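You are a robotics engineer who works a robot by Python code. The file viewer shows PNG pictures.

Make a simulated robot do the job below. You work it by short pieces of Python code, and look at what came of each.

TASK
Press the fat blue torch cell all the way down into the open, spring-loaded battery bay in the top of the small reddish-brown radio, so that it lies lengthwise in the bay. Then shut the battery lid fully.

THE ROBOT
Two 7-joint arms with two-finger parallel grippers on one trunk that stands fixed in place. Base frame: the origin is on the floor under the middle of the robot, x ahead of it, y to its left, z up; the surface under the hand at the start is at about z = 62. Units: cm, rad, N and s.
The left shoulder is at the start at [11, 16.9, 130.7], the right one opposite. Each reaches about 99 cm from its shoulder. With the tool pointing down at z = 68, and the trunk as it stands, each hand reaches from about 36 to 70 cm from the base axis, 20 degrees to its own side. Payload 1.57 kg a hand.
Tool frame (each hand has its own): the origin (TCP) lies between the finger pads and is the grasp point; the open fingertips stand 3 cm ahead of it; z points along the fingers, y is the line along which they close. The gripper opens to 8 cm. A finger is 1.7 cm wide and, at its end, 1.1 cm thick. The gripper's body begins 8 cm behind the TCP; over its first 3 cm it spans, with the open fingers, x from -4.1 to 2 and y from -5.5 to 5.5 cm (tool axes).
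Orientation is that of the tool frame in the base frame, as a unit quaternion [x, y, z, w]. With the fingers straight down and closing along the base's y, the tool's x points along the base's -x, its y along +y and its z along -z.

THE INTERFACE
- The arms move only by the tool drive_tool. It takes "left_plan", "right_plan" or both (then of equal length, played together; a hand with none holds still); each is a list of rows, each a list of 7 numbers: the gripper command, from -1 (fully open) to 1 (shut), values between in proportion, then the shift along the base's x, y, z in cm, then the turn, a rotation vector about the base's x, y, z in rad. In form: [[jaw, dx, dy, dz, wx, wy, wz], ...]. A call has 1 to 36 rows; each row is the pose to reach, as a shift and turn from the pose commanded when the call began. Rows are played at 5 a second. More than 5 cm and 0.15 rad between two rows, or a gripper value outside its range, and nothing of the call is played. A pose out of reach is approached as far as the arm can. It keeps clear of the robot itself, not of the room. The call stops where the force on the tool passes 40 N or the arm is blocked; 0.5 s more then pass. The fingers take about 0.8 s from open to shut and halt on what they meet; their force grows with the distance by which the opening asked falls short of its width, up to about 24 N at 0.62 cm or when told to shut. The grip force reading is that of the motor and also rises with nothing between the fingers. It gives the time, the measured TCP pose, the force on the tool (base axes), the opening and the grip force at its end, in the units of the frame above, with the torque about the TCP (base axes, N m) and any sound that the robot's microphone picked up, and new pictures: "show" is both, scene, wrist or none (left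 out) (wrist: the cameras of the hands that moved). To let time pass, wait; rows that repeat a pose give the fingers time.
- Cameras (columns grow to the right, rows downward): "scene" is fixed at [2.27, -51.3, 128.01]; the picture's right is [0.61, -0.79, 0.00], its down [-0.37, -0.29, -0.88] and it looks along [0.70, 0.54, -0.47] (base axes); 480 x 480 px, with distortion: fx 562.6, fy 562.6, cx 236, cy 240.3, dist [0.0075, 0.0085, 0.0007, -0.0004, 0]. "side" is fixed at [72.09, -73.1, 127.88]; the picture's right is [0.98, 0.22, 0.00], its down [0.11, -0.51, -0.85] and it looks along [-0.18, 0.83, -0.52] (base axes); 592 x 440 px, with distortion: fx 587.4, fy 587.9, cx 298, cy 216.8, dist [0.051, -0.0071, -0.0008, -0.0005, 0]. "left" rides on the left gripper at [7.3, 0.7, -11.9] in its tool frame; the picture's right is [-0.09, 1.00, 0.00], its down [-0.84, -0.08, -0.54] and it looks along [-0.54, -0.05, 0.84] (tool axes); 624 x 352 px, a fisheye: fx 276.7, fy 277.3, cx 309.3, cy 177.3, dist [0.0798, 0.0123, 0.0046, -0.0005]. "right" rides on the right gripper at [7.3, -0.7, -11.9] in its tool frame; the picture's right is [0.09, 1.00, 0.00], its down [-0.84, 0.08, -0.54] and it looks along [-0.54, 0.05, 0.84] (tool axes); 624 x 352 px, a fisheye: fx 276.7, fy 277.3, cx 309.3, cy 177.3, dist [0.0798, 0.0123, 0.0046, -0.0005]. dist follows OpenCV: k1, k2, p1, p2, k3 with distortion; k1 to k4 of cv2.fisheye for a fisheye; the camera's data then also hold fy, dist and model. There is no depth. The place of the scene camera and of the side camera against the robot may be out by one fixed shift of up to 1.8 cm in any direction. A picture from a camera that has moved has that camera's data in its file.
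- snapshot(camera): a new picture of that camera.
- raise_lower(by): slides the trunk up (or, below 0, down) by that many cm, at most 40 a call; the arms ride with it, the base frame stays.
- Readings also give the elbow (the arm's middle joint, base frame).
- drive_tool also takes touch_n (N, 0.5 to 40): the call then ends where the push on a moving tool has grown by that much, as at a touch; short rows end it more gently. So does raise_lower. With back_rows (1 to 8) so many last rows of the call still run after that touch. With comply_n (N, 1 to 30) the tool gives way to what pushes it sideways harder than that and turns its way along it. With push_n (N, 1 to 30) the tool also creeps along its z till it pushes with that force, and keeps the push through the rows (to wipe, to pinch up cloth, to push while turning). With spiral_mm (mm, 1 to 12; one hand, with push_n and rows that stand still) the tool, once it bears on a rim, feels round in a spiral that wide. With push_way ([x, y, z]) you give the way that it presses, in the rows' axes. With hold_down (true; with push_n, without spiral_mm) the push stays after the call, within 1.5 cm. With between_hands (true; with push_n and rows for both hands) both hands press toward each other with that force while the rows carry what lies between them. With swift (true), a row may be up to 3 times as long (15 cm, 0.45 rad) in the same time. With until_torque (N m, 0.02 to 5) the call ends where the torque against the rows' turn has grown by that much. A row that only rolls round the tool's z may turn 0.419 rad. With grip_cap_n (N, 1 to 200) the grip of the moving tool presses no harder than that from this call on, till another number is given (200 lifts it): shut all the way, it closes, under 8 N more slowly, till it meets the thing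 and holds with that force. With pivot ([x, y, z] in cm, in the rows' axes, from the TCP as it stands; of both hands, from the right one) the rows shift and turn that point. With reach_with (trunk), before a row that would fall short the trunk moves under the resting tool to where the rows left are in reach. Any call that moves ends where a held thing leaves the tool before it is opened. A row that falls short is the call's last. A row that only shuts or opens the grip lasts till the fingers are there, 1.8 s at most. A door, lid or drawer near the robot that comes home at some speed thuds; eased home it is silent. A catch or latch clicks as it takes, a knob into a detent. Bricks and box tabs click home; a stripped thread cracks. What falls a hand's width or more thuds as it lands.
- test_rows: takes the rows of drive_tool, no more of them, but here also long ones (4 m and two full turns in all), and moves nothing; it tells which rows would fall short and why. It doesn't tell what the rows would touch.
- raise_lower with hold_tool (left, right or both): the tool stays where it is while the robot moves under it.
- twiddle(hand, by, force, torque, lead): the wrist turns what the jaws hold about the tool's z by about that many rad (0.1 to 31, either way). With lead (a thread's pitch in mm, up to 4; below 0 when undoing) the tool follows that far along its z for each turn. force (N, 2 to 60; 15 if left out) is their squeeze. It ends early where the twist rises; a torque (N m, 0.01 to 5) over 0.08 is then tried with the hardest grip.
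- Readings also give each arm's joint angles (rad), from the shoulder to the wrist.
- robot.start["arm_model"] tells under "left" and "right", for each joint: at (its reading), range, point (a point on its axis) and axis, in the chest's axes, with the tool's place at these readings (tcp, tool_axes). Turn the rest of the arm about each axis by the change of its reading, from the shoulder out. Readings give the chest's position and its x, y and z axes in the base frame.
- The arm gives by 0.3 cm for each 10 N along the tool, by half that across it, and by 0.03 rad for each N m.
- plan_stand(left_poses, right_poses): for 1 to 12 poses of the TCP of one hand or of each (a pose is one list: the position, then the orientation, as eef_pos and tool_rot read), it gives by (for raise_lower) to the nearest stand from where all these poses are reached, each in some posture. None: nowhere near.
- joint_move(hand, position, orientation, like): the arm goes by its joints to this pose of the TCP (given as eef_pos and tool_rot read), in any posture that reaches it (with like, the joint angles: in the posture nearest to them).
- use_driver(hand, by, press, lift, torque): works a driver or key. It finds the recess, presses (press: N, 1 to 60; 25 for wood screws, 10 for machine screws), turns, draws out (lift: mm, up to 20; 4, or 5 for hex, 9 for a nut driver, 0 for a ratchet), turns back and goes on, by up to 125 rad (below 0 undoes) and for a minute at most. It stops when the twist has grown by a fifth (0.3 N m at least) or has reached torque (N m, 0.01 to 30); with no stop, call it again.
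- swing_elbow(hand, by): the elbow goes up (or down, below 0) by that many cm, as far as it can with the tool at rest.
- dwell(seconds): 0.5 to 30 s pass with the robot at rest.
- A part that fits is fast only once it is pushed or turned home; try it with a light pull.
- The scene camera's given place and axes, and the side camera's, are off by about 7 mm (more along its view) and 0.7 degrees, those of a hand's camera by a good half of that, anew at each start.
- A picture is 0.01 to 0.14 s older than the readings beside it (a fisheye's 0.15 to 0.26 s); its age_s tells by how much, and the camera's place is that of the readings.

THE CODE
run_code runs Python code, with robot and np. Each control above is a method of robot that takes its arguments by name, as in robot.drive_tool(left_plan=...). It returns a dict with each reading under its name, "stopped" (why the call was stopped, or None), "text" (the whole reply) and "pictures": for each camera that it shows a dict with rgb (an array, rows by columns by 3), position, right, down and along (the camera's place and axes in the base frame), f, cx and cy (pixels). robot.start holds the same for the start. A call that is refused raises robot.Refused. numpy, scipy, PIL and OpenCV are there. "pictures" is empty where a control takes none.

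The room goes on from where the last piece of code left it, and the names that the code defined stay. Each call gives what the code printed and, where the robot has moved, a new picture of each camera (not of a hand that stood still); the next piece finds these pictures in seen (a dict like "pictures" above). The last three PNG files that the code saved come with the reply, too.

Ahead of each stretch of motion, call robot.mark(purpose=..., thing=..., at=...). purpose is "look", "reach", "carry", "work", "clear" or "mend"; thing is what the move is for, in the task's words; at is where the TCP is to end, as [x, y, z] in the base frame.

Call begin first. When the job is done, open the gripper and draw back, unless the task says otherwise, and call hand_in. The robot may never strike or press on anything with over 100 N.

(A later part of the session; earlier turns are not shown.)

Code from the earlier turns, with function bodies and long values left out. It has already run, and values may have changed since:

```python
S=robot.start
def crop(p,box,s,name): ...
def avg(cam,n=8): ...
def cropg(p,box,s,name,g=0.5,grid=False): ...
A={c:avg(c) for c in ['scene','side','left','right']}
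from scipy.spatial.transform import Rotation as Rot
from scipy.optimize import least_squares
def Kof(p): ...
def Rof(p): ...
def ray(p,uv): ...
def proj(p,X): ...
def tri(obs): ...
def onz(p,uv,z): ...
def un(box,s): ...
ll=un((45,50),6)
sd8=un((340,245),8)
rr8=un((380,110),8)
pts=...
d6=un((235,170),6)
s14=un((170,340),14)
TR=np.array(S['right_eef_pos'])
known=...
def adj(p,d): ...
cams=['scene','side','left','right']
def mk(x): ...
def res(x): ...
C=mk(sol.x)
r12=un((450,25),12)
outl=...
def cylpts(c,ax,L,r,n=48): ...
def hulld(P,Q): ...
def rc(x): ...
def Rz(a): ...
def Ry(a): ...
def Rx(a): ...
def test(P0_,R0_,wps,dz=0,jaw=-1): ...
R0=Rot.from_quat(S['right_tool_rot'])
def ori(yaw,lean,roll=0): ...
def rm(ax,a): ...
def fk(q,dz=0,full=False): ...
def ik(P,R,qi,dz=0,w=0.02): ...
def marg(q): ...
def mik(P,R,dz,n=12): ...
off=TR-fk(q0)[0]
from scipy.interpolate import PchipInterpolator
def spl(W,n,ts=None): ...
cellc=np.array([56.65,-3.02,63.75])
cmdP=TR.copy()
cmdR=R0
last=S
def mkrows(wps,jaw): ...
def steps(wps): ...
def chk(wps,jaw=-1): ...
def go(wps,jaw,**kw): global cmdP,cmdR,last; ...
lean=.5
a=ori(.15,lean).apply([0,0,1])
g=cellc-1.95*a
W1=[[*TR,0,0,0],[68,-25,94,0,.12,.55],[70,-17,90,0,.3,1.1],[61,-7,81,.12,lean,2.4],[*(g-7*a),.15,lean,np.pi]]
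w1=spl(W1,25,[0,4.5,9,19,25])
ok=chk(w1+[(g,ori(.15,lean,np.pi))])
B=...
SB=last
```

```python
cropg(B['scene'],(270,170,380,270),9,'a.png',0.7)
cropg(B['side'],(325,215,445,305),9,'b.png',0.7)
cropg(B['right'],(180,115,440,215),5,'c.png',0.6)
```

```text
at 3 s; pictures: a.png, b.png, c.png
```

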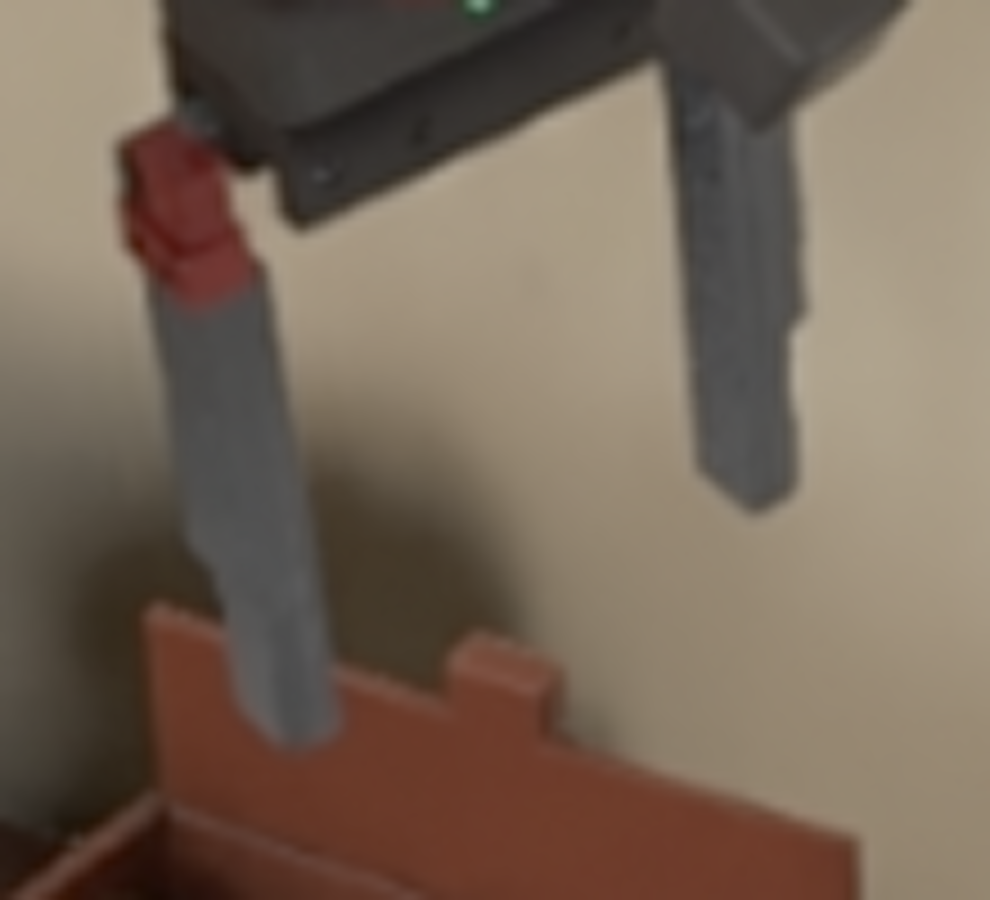

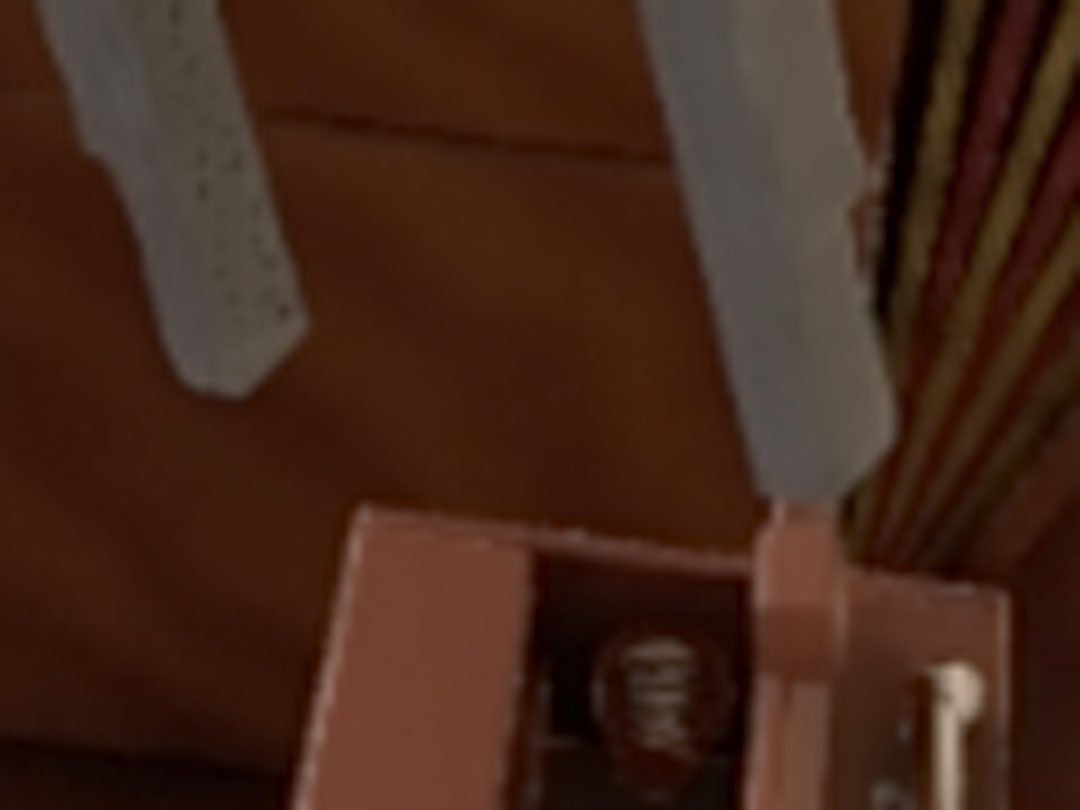

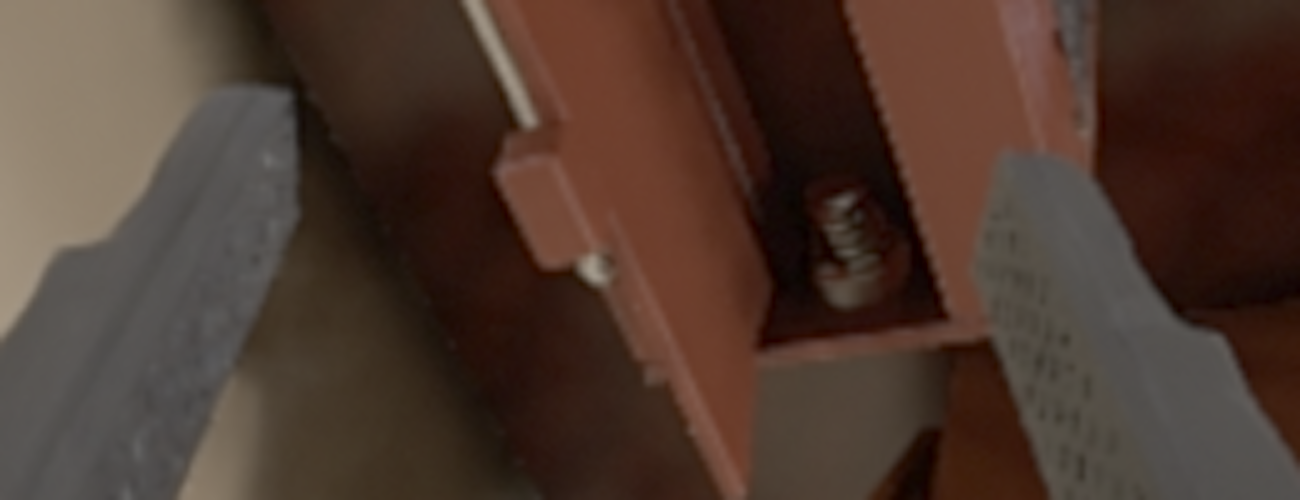

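```python
ba=un((245,10),8); bb=un((270,110),8); bc=un((455,95),14); bs=un((270,170),9); bd=un((325,215),9); bf=un((180,115),5)
def toolpose(r): return np.array(r['right_eef_pos']),Rot.from_quat(r['right_tool_rot'])
def T(r,v): p,R=toolpose(r); return p+R.apply(v)
V={'scene':(A['scene'],'scene'),'side':(A['side'],'side'),'left':(A['left'],'left'),'right':(A['right'],'right'),'rB':(B['right'],'right')}
pts['bayFR']['rB']=ba(597,208); pts['bayFL']['rB']=bb(797,548); pts['lidTL']['rB']=bb(462,843); pts['lidTR']['rB']=ba(102,455)
pts['seamF']['rB']=ba(850,115); pts['tab']['rB']=bb(155,380); pts['antL']['rB']=bb(233,472); pts['cell+']['rB']=bc(483,710)
pts['tab']['scene']=bs(505,663); pts['tab']['side']=bd(800,555)
pts['cell-']={'scene':s14(600,358),'side':d6(343,886),'right':r12(382,341),'rB':bc(400,368)}
pts['bayBL']={'scene':bs(167,805),'side':bd(752,578),'right':rr8(722,592),'rB':bb(493,598),'left':ll(850,400)}
pts['spring']={'side':sd8(466,415),'right':rr8(625,452),'rB':bb(628,362),'left':ll(784,310)}
pts.pop('cell',None)
known=known[:6]+[('rB',bf(294,90),T(SB,[.8,-4,3])),('rB',bf(299,213),T(SB,[-.8,-4,3])),('rB',bf(1001,155),T(SB,[.8,4,3])),('rB',bf(972,270),T(SB,[-.8,4,3])),
  ('side',bd(243,400),T(SB,[.8,4,3])),('side',bd(311,325),T(SB,[-.8,4,3])),('side',bd(762,497),T(SB,[.8,-4,3])),
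  ('scene',bs(700,468),T(SB,[-.8,-4,3])),('scene',bs(752,518),T(SB,[.8,-4,3])),('scene',bs(343,733),T(SB,[.8,4,3]))]
def adjc(p,d):
    M=Rof(p).T; return adj(p,np.r_[M@d[:3],M@d[3:6]])
def fix(p,cam,x=None):
    x=BA if x is None else x; i=cams.index(cam); q=adjc(p,x[3+6*i:9+6*i])
    if i<2: q['position']=q['position']+x[:3]
    return q
def bundle():
    global BA,C,PT
    names=[k for k in pts if k!='BR']
    X0=np.array([tri([(V[c][0],uv) for c,uv in pts[k].items()])[0] for k in names])
    def res(x):
        C={k:fix(p,c,x) for k,(p,c) in V.items()}; r=[x[:3]]
        for i in range(4):
            f=1 if i<2 else .55; r+=[x[3+6*i:6+6*i]/(.45*f),x[6+6*i:9+6*i]/(.007*f)]
        for k,P in zip(names,x[27:].reshape(-1,3)):
            for c,uv in pts[k].items(): r.append((proj(C[c],P)[0]-uv)/.7)
        for c,uv,P in known: r.append((proj(C[c],P)[0]-uv)/1.0)
        return np.concatenate(r)
    s=least_squares(res,np.r_[np.zeros(27),X0.ravel()],loss='soft_l1'); BA=s.x; C={k:fix(p,c) for k,(p,c) in V.items()}
    PT=dict(zip(names,s.x[27:].reshape(-1,3)))
    print(s.cost,s.x[:3]); print(s.x[3:27].reshape(4,6)*[1,1,1,57,57,57])
    for k,P in PT.items(): print(k,P,np.array([np.linalg.norm(proj(C[c],P)[0]-uv) for c,uv in pts[k].items()]))
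    print([(c,(np.array(uv)-proj(C[c],X)[0]).round(1).tolist()) for c,uv,X in known])
bundle()
outl['rB']=[bc(*q) for q in [(186,250),(240,168),(380,125),(480,138),(537,205),(580,440),(626,670),(580,762),(430,808),(340,785),(298,730),(243,500)]]
f=least_squares(rc,[56.5,-2.6,63.5,0,6,1.65]); print('cell',f.x,np.degrees(f.x[3]),f.cost)
for uv in [ba(332,310),ba(570,875),bb(490,370),ba(395,290),ba(625,875),bb(520,300),bb(520,495)]:
    o,d=ray(C['rB'],uv); print([ (o+d*(x-o[0])/d[0]) for x in (PT['bayBL'][0],PT['bayBL'][0]-.2)])
```

```text
38.27904247581789 [ 0.7  -0.76 -0.42]
[[ 0.11  0.39  0.2  -0.16  0.05  0.74]
 [ 0.02 -0.22 -0.21 -0.28  0.3   0.  ]
 [-0.38 -0.06 -0.19  0.1  -0.17  0.04]
 [ 0.16 -0.5   0.53 -0.07 -0.13  0.  ]]
FL [67.98 -7.29 77.85] [0.51 0.68 0.29 0.82]
BL [77.94 -7.45 77.98] [0.26 0.33]
FR [ 68.22 -34.89  77.54] [0.38 0.24 0.49]
seamF [ 68.16 -22.26  77.74] [0.79 0.73 0.38 0.73 0.84]
bayFR [ 70.9  -22.14  77.68] [0.9  0.37 0.27 0.58]
bayFL [70.86 -7.73 77.75] [1.03 0.26 0.21 0.06 0.47]
lidTL [74.38 -7.64 82.45] [0.19 0.32 0.79 0.87 0.33]
lidTR [ 74.35 -22.09  82.47] [0.21 0.2  0.88 0.27]
tab [ 74.54 -15.09  83.66] [0.43 1.4  0.15 1.41 0.58]
antL [ 77.14 -11.11  78.98] [0.44 0.36 0.37]
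antR [ 76.97 -34.    78.82] [0.16 0.27 0.46 0.08]
botFR [ 68.53 -34.94  62.12] [0.17 0.21]
botFL [68.06 -7.73 62.36] [0.46 0.96 0.46]
cell+ [56.46 -1.26 65.35] [0.32 0.26 0.32 0.13]
cell- [57.07 -5.14 65.33] [0.12 0.12 0.17 0.27]
bayBL [74.92 -7.85 78.  ] [0.04 5.92 0.66 0.43 1.16]
spring [ 72.85 -10.    76.24] [1.38 1.1  1.27 0.57]
[('scene', [-0.8, -0.6]), ('scene', [0.8, -0.2]), ('side', [0.2, 0.1]), ('side', [0.4, 0.5]), ('scene', [-0.5, 1.0]), ('side', [0.3, 1.1]), ('rB', [-0.7, 0.2]), ('rB', [-0.5, -0.1]), ('rB', [0.1, 1.0]), ('rB', [0.2, 0.2]), ('side', [-0.5, 0.5]), ('side', [-0.3, -0.5]), ('side', [-0.1, -0.0]), ('scene', [0.4, -0.3]), ('scene', [-0.0, -0.2]), ('scene', [-0.8, 0.9])]
cell [56.7  -3.12 63.7   0.14  5.79  1.69] 8.073815119488625 2.096971777679634
[array([ 74.92, -21.92,  75.41]), array([ 74.72, -21.96,  75.86])]
[array([ 74.92, -14.35,  75.41]), array([ 74.72, -14.53,  75.86])]
[array([74.92, -9.77, 75.43]), array([ 74.72, -10.04,  75.88])]
[array([ 74.92, -21.7 ,  73.41]), array([ 74.72, -21.74,  73.9 ])]
[array([ 74.92, -13.49,  73.71]), array([ 74.72, -13.68,  74.19])]
[array([74.92, -9.71, 73.51]), array([74.72, -9.97, 74.  ])]
[array([74.92, -8.11, 76.07]), array([74.72, -8.4 , 76.51])]
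at 3 s; pictures: none, as the robot has not moved
```

```python
pts['bayBL'].pop('side')
cellc=f.x[:3].copy(); cyaw=.143
a=ori(cyaw,lean).apply([0,0,1]); g=cellc-1.95*a
w2=spl([[70,-17,90,0,.3,1.1],[61,-7,81,.12,lean,2.4],[*(g-6*a),cyaw,lean,np.pi]],17,[0,10,17])
ok=chk(w2+[(g,ori(cyaw,lean,np.pi))]); print(steps(w2))
if ok and steps(w2)[1]<.15:
    robot.mark(purpose='reach',thing='fat blue torch cell',at=list(map(float,g)))
    r=go(w2,-1); SD=r
    D={c:avg(c) for c in ['scene','side','right']}
    cropg(D['right'],(200,60,430,230),5,'a.png',0.6)
    cropg(D['side'],(230,210,350,350),7,'b.png',0.6)
    cropg(D['scene'],(130,270,260,400),7,'c.png',0.6)
```

```text
[6.   0.16] every row is in reach
(np.float64(2.1222040814320278), 0.161814799042878)
at 3 s; pictures: scene, side
```

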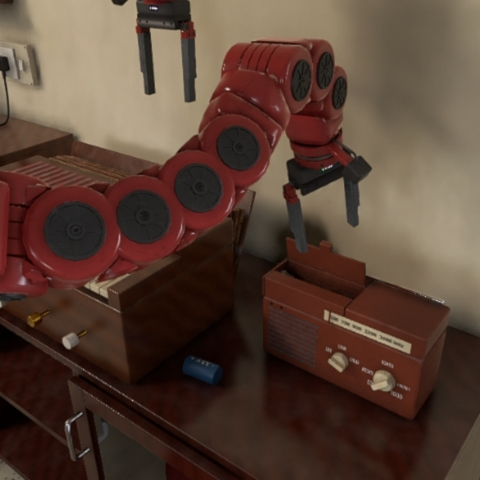

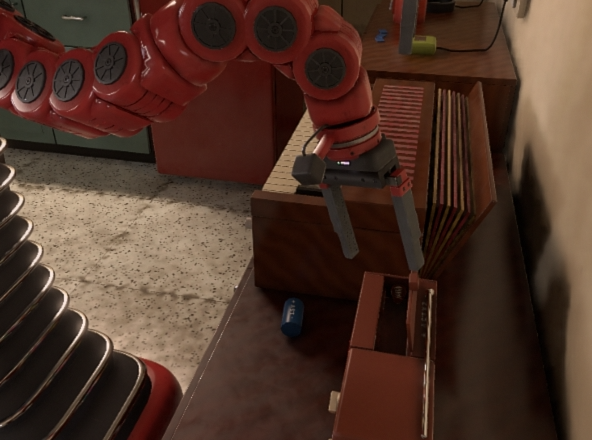

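```python
w2=spl([[70,-17,90,0,.3,1.1],[61,-7,81,.12,lean,2.4],[*(g-6*a),cyaw,lean,np.pi]],19,[0,10,17])
ok=chk(w2+[(g,ori(cyaw,lean,np.pi))]); print(steps(w2))
if ok and steps(w2)[1]<.15:
    robot.mark(purpose='reach',thing='fat blue torch cell',at=list(map(float,g)))
    r=go(w2,-1); SD=r
    D={c:avg(c) for c in ['scene','side','right']}
    cropg(D['right'],(200,60,430,230),5,'a.png',0.6)
    cropg(D['side'],(230,210,350,350),7,'b.png',0.6)
    cropg(D['scene'],(130,270,260,400),7,'c.png',0.6)
```

```text
[6.   0.14] every row is in reach
(np.float64(1.900700149522494), 0.1449626012406192)
time: 8.5
right_eef_pos: [52.86, -3.67, 70.77]
right_tool_rot: [0.967, 0.069, 0.246, -0.017]
right_contact_force: [-0.4, -0.7, -0.2]
right_ft_torque: [0.0, -0.02, 0.01]
right_width: 8.0
right_gripper_force: 0.0
right_joint angles: [-0.595, -0.012, 0.49, 0.524, 0.642, -0.499, -2.279]
right_elbow: [29.33, -21.45, 91.93]
right joints allow a turn about the tool's z of: [6.283, -0.873]
trunk travel left (down, up): [-62.1, 26.9]
chest position: [0.39, 0.02, 122.11]
err [-0.06 -0.    0.1 ] [-0.08  0.1  -0.05]
at 8 s; pictures: scene, right, side, a.png, b.png, c.png
```

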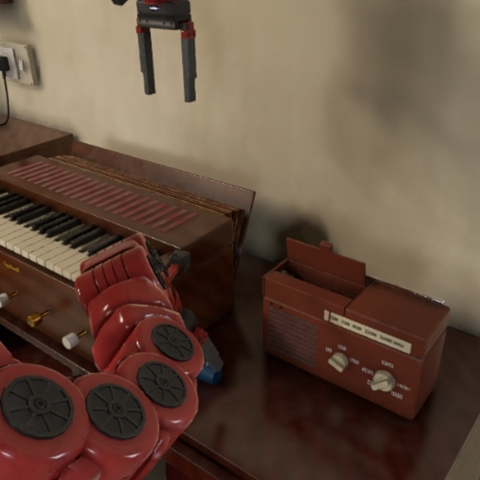

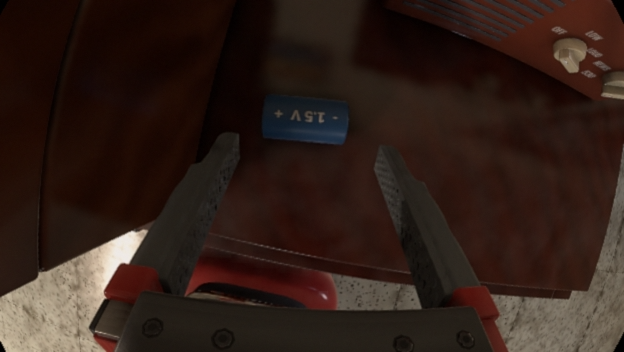

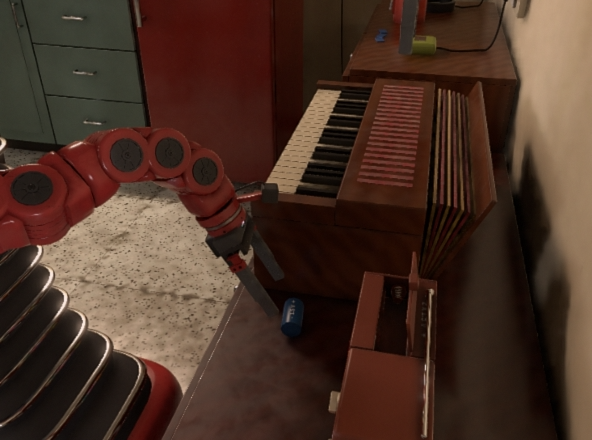

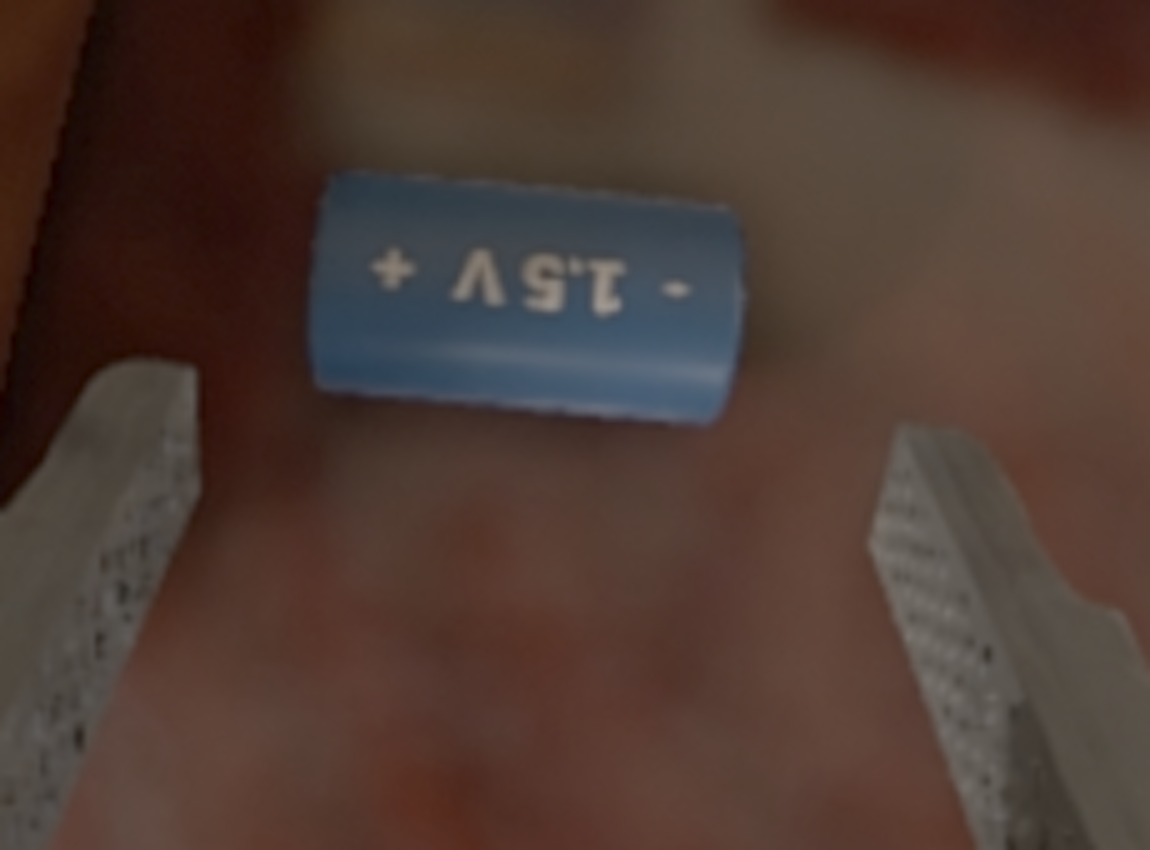

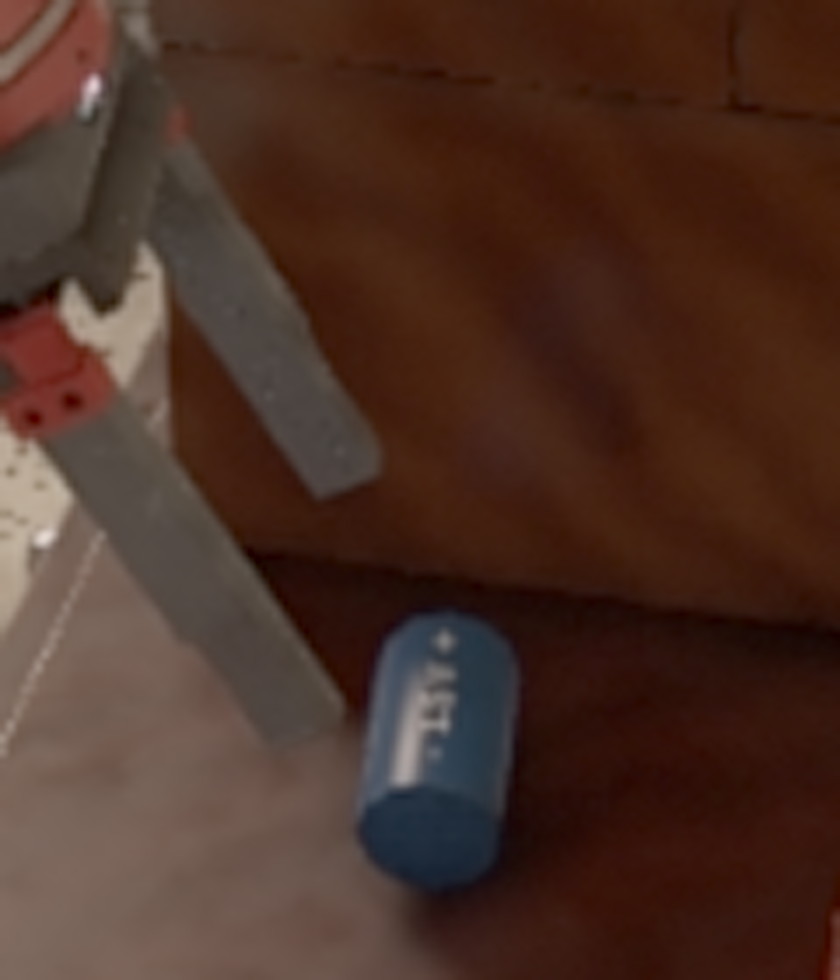

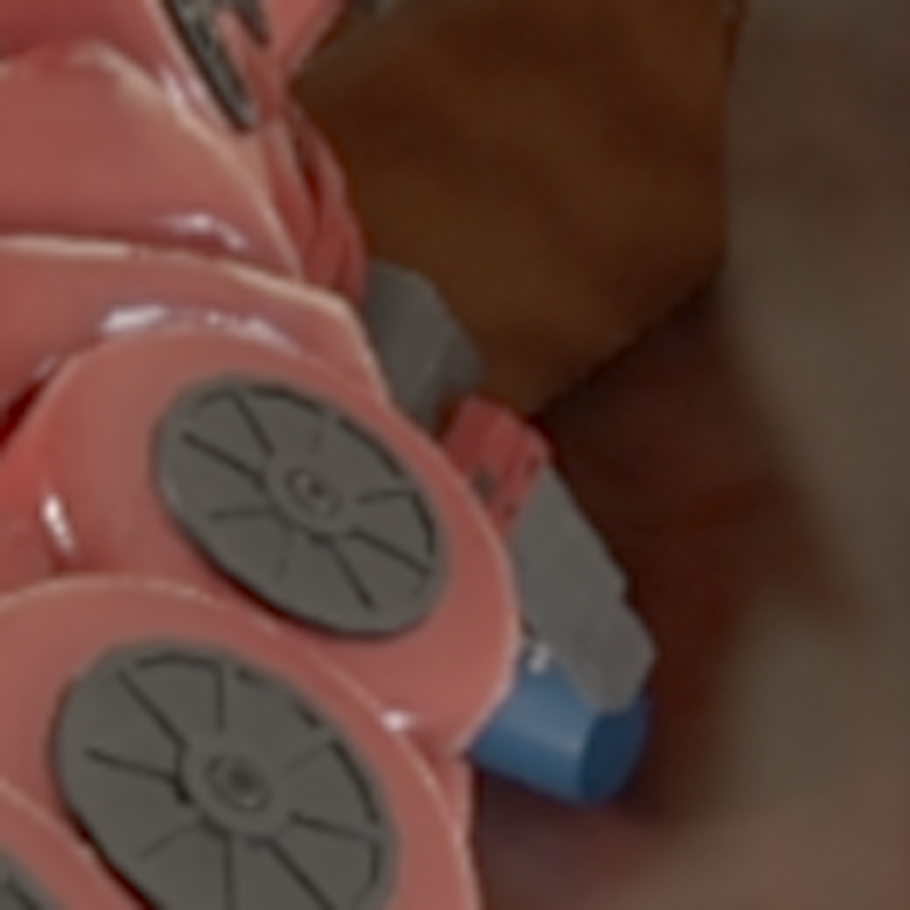

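```python
da=un((200,60),5); db=un((230,210),7)
V['rD']=(D['right'],'right')
pts['cell+']['rD']=da(393,269); pts['cell-']['rD']=da(676,290)
known+=[('side',db(320,500),T(SD,[-.8,-4,3])),('side',db(385,472),T(SD,[.8,-4,3]))]
bundle()
outl['rD']=[da(*q) for q in [(333,172),(530,185),(735,208),(746,290),(735,375),(714,424),(520,408),(318,389),(308,320),(315,235)]]
f=least_squares(rc,[56.5,-2.6,63.5,0,6,1.65]); print('cell',f.x,np.degrees(f.x[3]),f.cost)
p_,R_=toolpose(SD); print(R_.inv().apply(f.x[:3]-p_))
```

```text
38.594551925352555 [ 0.66 -0.76 -0.41]
[[ 0.13  0.33  0.2  -0.18  0.04  0.82]
 [-0.   -0.2  -0.18 -0.27  0.37 -0.07]
 [-0.29 -0.04 -0.19  0.08 -0.17  0.06]
 [ 0.14 -0.47  0.61 -0.08 -0.1   0.09]]
FL [68.05 -7.23 77.81] [0.38 0.42 0.05 1.01]
BL [77.98 -7.37 77.95] [0.22 0.28]
FR [ 68.27 -34.86  77.48] [0.45 0.26 0.49]
seamF [ 68.19 -22.21  77.7 ] [0.8  0.78 0.74 0.72 1.16]
bayFR [ 70.93 -22.08  77.64] [0.97 0.35 0.22 0.66]
bayFL [70.91 -7.67 77.71] [1.08 0.37 0.54 0.07 0.36]
lidTL [74.42 -7.59 82.42] [0.18 0.49 0.38 0.88 0.29]
lidTR [ 74.38 -22.03  82.43] [0.31 0.22 0.82 0.2 ]
tab [ 74.58 -15.05  83.62] [0.42 1.48 0.3  1.42 0.37]
antL [ 77.17 -11.05  78.94] [0.38 0.42 0.34]
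antR [ 77.   -33.98  78.8 ] [0.25 0.27 0.56 0.18]
botFR [ 68.62 -34.89  61.98] [0.22 0.27]
botFL [68.13 -7.65 62.3 ] [0.42 0.8  0.37]
cell+ [56.61 -1.04 65.19] [0.21 1.05 0.28 1.2  1.23]
cell- [57.19 -4.9  65.14] [0.17 0.65 0.42 1.06 1.59]
bayBL [75.06 -7.76 77.89] [0.19 0.63 0.25 0.78]
spring [72.9  -9.94 76.2 ] [1.25 1.4  1.5  0.63]
[('scene', [-0.9, -0.6]), ('scene', [0.7, -0.2]), ('side', [0.2, 0.2]), ('side', [0.4, 0.6]), ('scene', [-0.5, 0.8]), ('side', [0.3, 1.0]), ('rB', [-0.3, 0.8]), ('rB', [-0.2, 0.3]), ('rB', [-0.3, 1.7]), ('rB', [-0.2, 0.8]), ('side', [-0.4, 0.5]), ('side', [-0.2, -0.5]), ('side', [0.0, -0.1]), ('scene', [0.3, -0.4]), ('scene', [-0.1, -0.2]), ('scene', [-0.9, 0.8]), ('side', [0.5, 0.5]), ('side', [1.4, -0.2])]
cell [56.82 -2.9  63.55  0.14  5.89  1.68] 8.115177551895933 13.980268430251607
[ 0.09 -0.21  8.27]
at 8 s; pictures: none, as the robot has not moved
```

```python
cellc=np.array([56.84,-2.87,63.6]); Rg=ori(cyaw,lean,np.pi); g=cellc-2.05*a
p0=cmdP.copy()
w=[(p0+(g-p0)*t,Rg) for t in (.3,.6,.85,1,1,1)]
if chk(w):
    robot.mark(purpose='reach',thing='fat blue torch cell',at=list(map(float,g)))
    r=go(w,[-1,-1,-1,-1,-1,1]); SE=r
    E={c:avg(c,4) for c in ['side','right']}
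    cropg(E['right'],(200,80,430,250),5,'a.png',0.6)
    cropg(E['side'],(240,250,340,360),9,'b.png',0.6)
```

```text
[1.82 0.  ] every row is in reach
time: 10.7
right_eef_pos: [55.65, -3.14, 65.59]
right_tool_rot: [0.967, 0.069, 0.246, -0.017]
right_contact_force: [-0.1, 0.9, 0.6]
right_mean force: [0.17, 0.29, -0.15]
right_ft_torque: [-0.02, 0.01, 0.0]
right_width: 6.09
right_gripper_force: 23.4
right_joint angles: [-0.808, -0.003, 0.459, 0.422, 0.567, -0.424, -2.342]
right_elbow: [30.33, -19.27, 89.68]
right joints allow a turn about the tool's z of: [6.283, -0.873]
trunk travel left (down, up): [-62.1, 26.9]
chest position: [0.39, 0.03, 122.12]
err [-0.22 -0.13  0.19] [-0.08  0.1  -0.05]
at 11 s; pictures: scene, right, side, a.png, b.png
```

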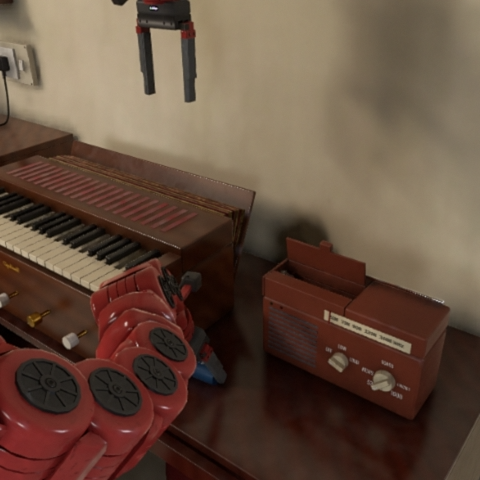

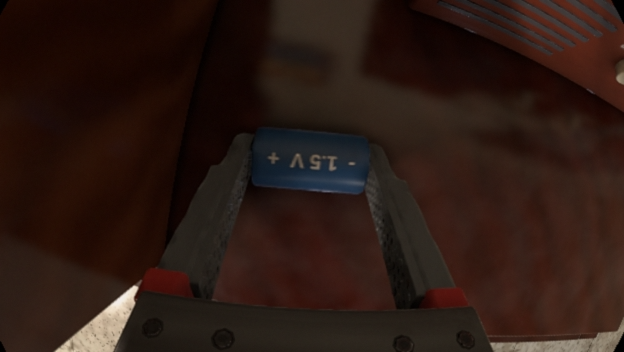

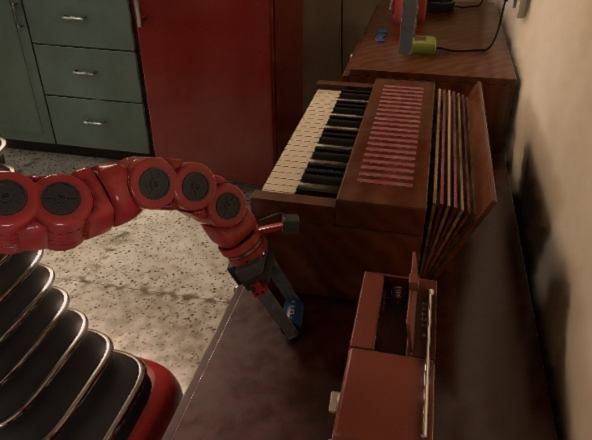

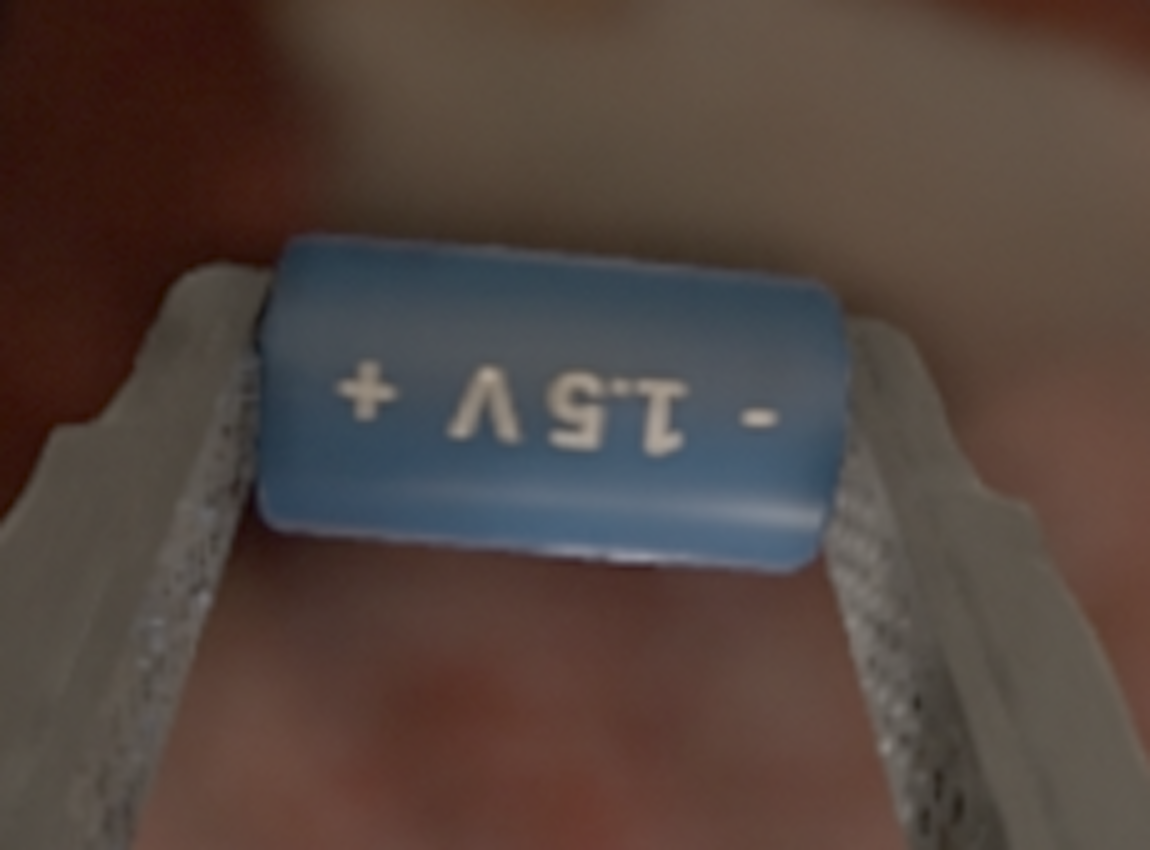

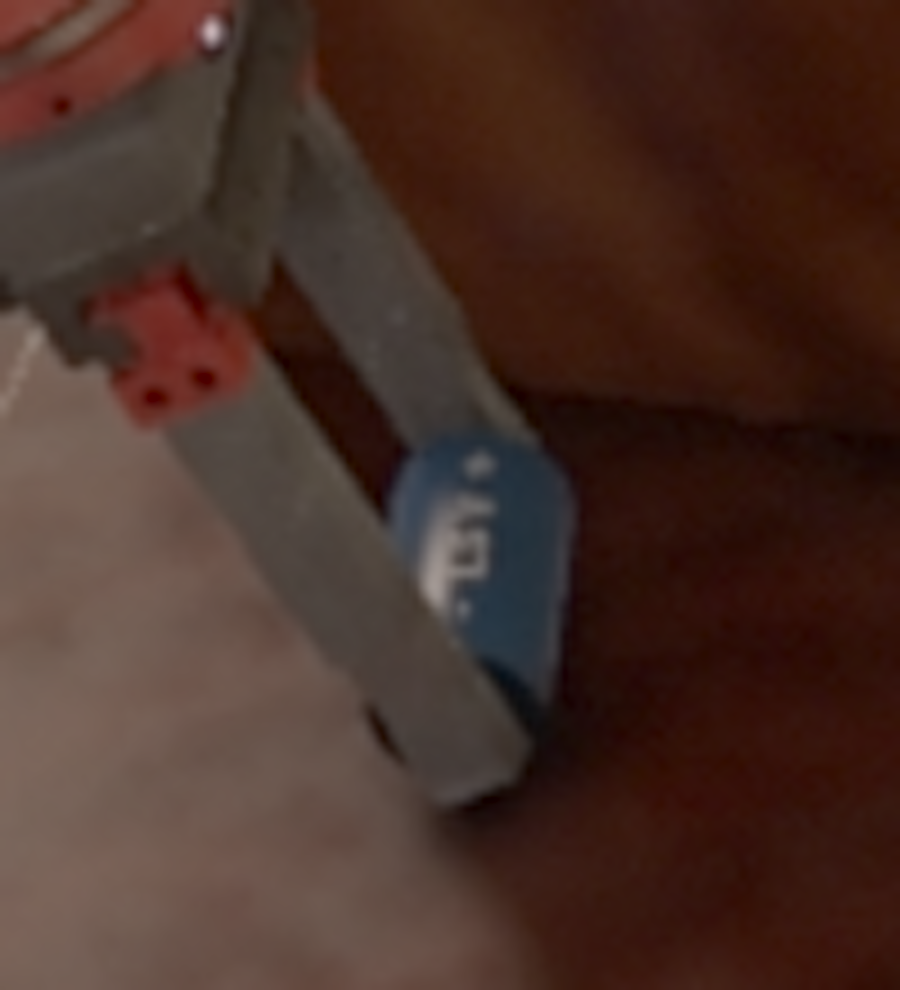

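```python
ea=un((200,80),5)
CE=fix(E['right'],'right'); pE,RE=toolpose(SE)
oE=[ea(*q) for q in [(300,236),(550,254),(820,282),(847,330),(843,430),(825,530),(790,572),(540,554),(280,528),(258,480),(262,350)]]
def rh(x):
    X=cylpts(x[:3],np.array([x[3],1,0]),5.9,x[4]); return np.r_[hulld(proj(CE,pE+RE.apply(X)),oE),(x[4]-1.67)*20]
h=least_squares(rh,[0,0,2.2,0,1.67]); print(h.x,h.cost, RE.inv().apply(f.x[:3]-pE))
cin=np.array([0.1,0,2.3])
def tcp_for(c,R): return np.array(c)-R.apply(cin)
byaw=0.003
for bl in [.15,.2,.25]:
    Rb=ori(byaw,bl); pre=tcp_for([72.0,-15.6,82],Rb)
    W2=[[*g,cyaw,lean,np.pi],[56.3,-3.6,71,.13,lean,2.95],[59,-6,79,.1,lean,2.25],[65,-11.5,85.5,0.03,.36,1.1],[70,-15.3,87,byaw,bl+.02,.15],[*pre,byaw,bl,0]]
    w3=spl(W2,28,[0,3,8.5,17,24.5,28])
    print(bl,steps(w3)); chk(w3+[(tcp_for([72.9,-15.6,z],Rb),Rb) for z in (79,77,75,74.5)],1)
```

```text
[ 0.13 -0.06  2.37 -0.01  1.65] 0.8148824141335842 [ 0.07 -0.08  2.37]
0.15 (np.float64(1.985414405760639), 0.15612462426665766)
[3.13 0.16] right hand would fall short: row 25, 26, 27, 28, 29, 30, 31, 32 (row 25: joint 7 at its end (1 is at the shoulder); short by 0.3 cm and 3.089 rad; another posture of the arm reaches the last pose; with reach_with the robot looks for a place from which the rows are in reach)
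0.2 (np.float64(1.985414405760639), 0.15462597243606135)
[3.13 0.15] right hand would fall short: row 25, 26, 27, 28, 29, 30, 31, 32 (row 25: joint 7 at its end (1 is at the shoulder); short by 0.3 cm and 3.089 rad; another posture of the arm reaches the last pose; with reach_with the robot looks for a place from which the rows are in reach)
0.25 (np.float64(1.985414405760639), 0.15361203161564374)
[3.13 0.15] right hand would fall short: row 25, 26, 27, 28, 29, 30, 31, 32 (row 25: joint 7 at its end (1 is at the shoulder); short by 0.3 cm and 3.089 rad; another posture of the arm reaches the last pose; with reach_with the robot looks for a place from which the rows are in reach)
at 11 s; pictures: scene, side
```

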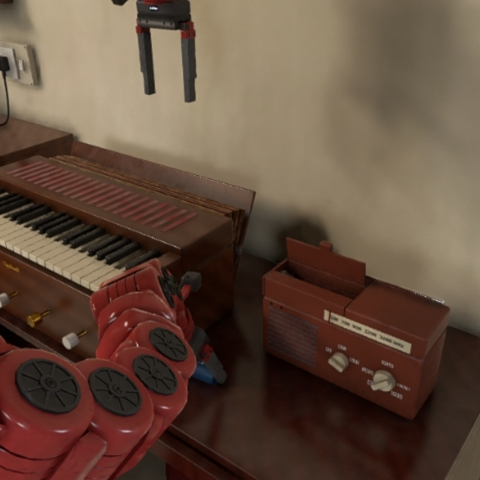

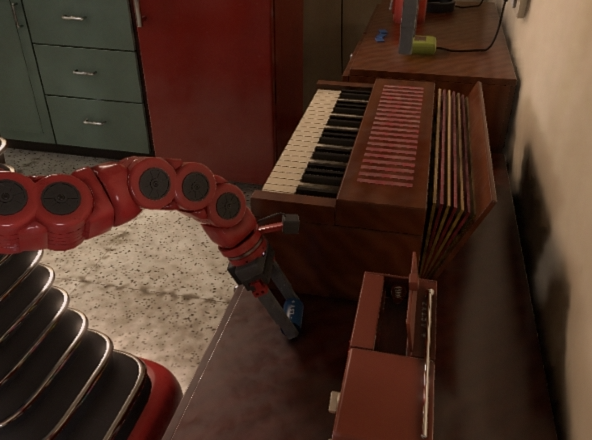

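```python
def mkrows(wps,jaw):
    js=np.broadcast_to(jaw,len(wps)); rows=[]; pv=np.zeros(3)
    for (P,R),j in zip(wps,js):
        v=(R*cmdR.inv()).as_rotvec(); n=np.linalg.norm(v)
        if n>1:
            v2=v*(1-2*np.pi/n)
            if np.linalg.norm(v2-pv)<np.linalg.norm(v-pv): v=v2
        pv=v; rows.append([float(j),*map(float,np.array(P)-cmdP),*map(float,v)])
    return rows
cin=np.array([0.1,0,2.37])
def carry(bl):
    Rb=ori(byaw,bl); pre=tcp_for([72.0,-15.6,82],Rb)
    W2=[[*g,cyaw,lean,np.pi],[56.3,-3.6,71,.13,lean,2.9],[59,-6,79,.1,lean,2.22],[65,-11.5,85.5,0.03,.36,1.15],[70,-15.3,87,byaw,bl+.02,.2],[*pre,byaw,bl,0]]
    return spl(W2,29,[0,3,8.5,17,24.5,28]),Rb
for bl in [.1,.15,.2,.25]:
    w3,Rb=carry(bl)
    print(bl,steps(w3),np.linalg.norm(np.diff(np.array(mkrows(w3,1))[:,4:],axis=0),axis=1).max()); chk(w3+[(tcp_for([72.9,-15.6,z],Rb),Rb) for z in (79,77,75,74.5)],1)
    print([ (dz,round(ik(tcp_for([72.9,-15.6,75],Rb)-off,Rb,np.array([-.5,.3,.3,.2,.4,-.5,0]),dz)[1],2)) for dz in (0,-3,-6)], ik(tcp_for([72.9,-15.6,75],Rb)-off,Rb,np.array([-.5,.3,.3,.2,.4,-.5,0]),0)[0])
```

```text
0.1 (np.float64(1.9181776469944307), 0.1479508457123033) 0.1506543206509243
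[3.13 0.15] every row is in reach
[(0, np.float64(0.0)), (-3, np.float64(0.0)), (-6, np.float64(0.0))] [-0.36  0.46  0.23  0.02  0.1  -0.46 -0.1 ]
0.15 (np.float64(1.9181776469944307), 0.14588092054377544) 0.14750400067827282
[3.13 0.15] every row is in reach
[(0, np.float64(0.0)), (-3, np.float64(0.0)), (-6, np.float64(0.0))] [-0.53  0.44  0.34  0.03  0.18 -0.45 -0.15]
0.2 (np.float64(1.9181776469944307), 0.1443254696590665) 0.14519210382005676
[3.13 0.14] every row is in reach
[(0, np.float64(0.0)), (-3, np.float64(0.0)), (-6, np.float64(0.0))] [-0.62  0.39  0.4   0.08  0.31 -0.47 -0.13]
0.25 (np.float64(1.9181776469944307), 0.14329142652066584) 0.14373552593380182
[3.13 0.14] every row is in reach
[(0, np.float64(0.0)), (-3, np.float64(0.0)), (-6, np.float64(0.0))] [-0.54  0.32  0.37  0.18  0.41 -0.52 -0.02]
at 11 s; pictures: scene, side
```

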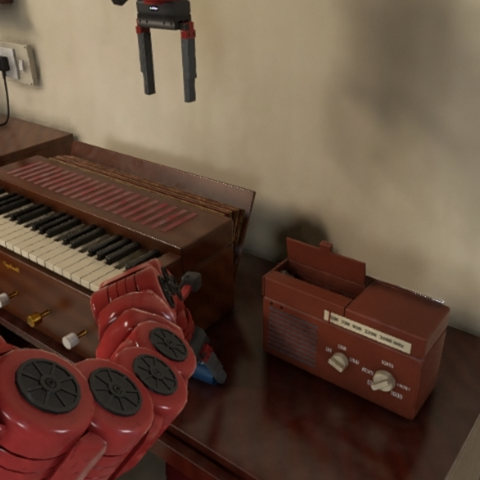

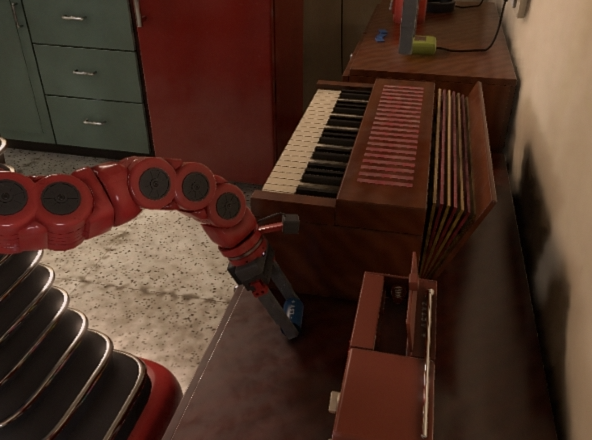

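```python
def boxd(P,l,h): return np.linalg.norm(np.maximum(np.maximum(np.array(l)-P,P-np.array(h)),0),axis=1).min()
def handpts(wd,cell=True):
    F=[[x,s*y,z] for x in (-.9,.9) for s in (-1,1) for y in (wd/2,wd/2+1.3) for z in np.linspace(-8,3,12)]
    F+=[[x,y,z] for x in (-4.1,-1,2) for y in np.linspace(-5.5,5.5,7) for z in (-8,-11)]+[[x,y,z] for x in (5.5,10) for y in (-3,2) for z in (-10.5,-15)]
    F=np.array(F); return np.r_[F,cylpts(cin,np.array([0,1.,0]),6,1.67,16)] if cell else F
OB={'radio':([66,-35,62],[78,-7.2,77.9]),'lid':([74.1,-22.1,77.8],[75.2,-7.5,83.8]),'harm':([47,5,62],[85,60,82])}
def clear(w,wd,cell=True):
    H=handpts(wd,cell); return {k:round(min(boxd(np.array(P)+R.apply(H),*b) for P,R in w),2) for k,b in OB.items()}
bl=.22; w3,Rb=carry(bl); cl=clear(w3,6.1); print(cl,clear(w3[:-3],6.1))
if chk(w3,1) and min(cl.values())>.3:
    robot.mark(purpose='carry',thing='fat blue torch cell',at=list(map(float,w3[-1][0])))
    r=go(w3,1); SF=r
    F={c:avg(c,6) for c in ['scene','side','right']}
    cropg(F['right'],(160,60,470,260),4,'a.png',0.5)
    cropg(F['side'],(340,235,450,375),8,'b.png',0.6)
    cropg(F['scene'],(250,190,390,320),7,'c.png',0.6)
```

```text
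{'radio': np.float64(1.83), 'lid': np.float64(0.45), 'harm': np.float64(3.09)} {'radio': np.float64(1.83), 'lid': np.float64(1.38), 'harm': np.float64(3.09)}
[1.92 0.14] every row is in reach
time: 17.8
right_eef_pos: [71.46, -15.82, 84.64]
right_tool_rot: [-0.003, 0.994, 0.0, 0.109]
right_contact_force: [-0.8, -0.6, -1.7]
right_ft_torque: [-0.03, 0.0, 0.0]
right_width: 6.09
right_gripper_force: 23.7
right_joint angles: [-0.681, 0.349, 0.492, 0.19, 0.48, -0.585, -0.038]
right_elbow: [46.21, -15.3, 106.3]
right joints allow a turn about the tool's z of: [3.142, -2.967]
trunk travel left (down, up): [-62.1, 26.9]
chest position: [0.58, 0.04, 122.22]
err [-0.12 -0.22  0.31] [-0.04  0.09  0.17]
at 18 s; pictures: scene, right, side, a.png, b.png, c.png
```

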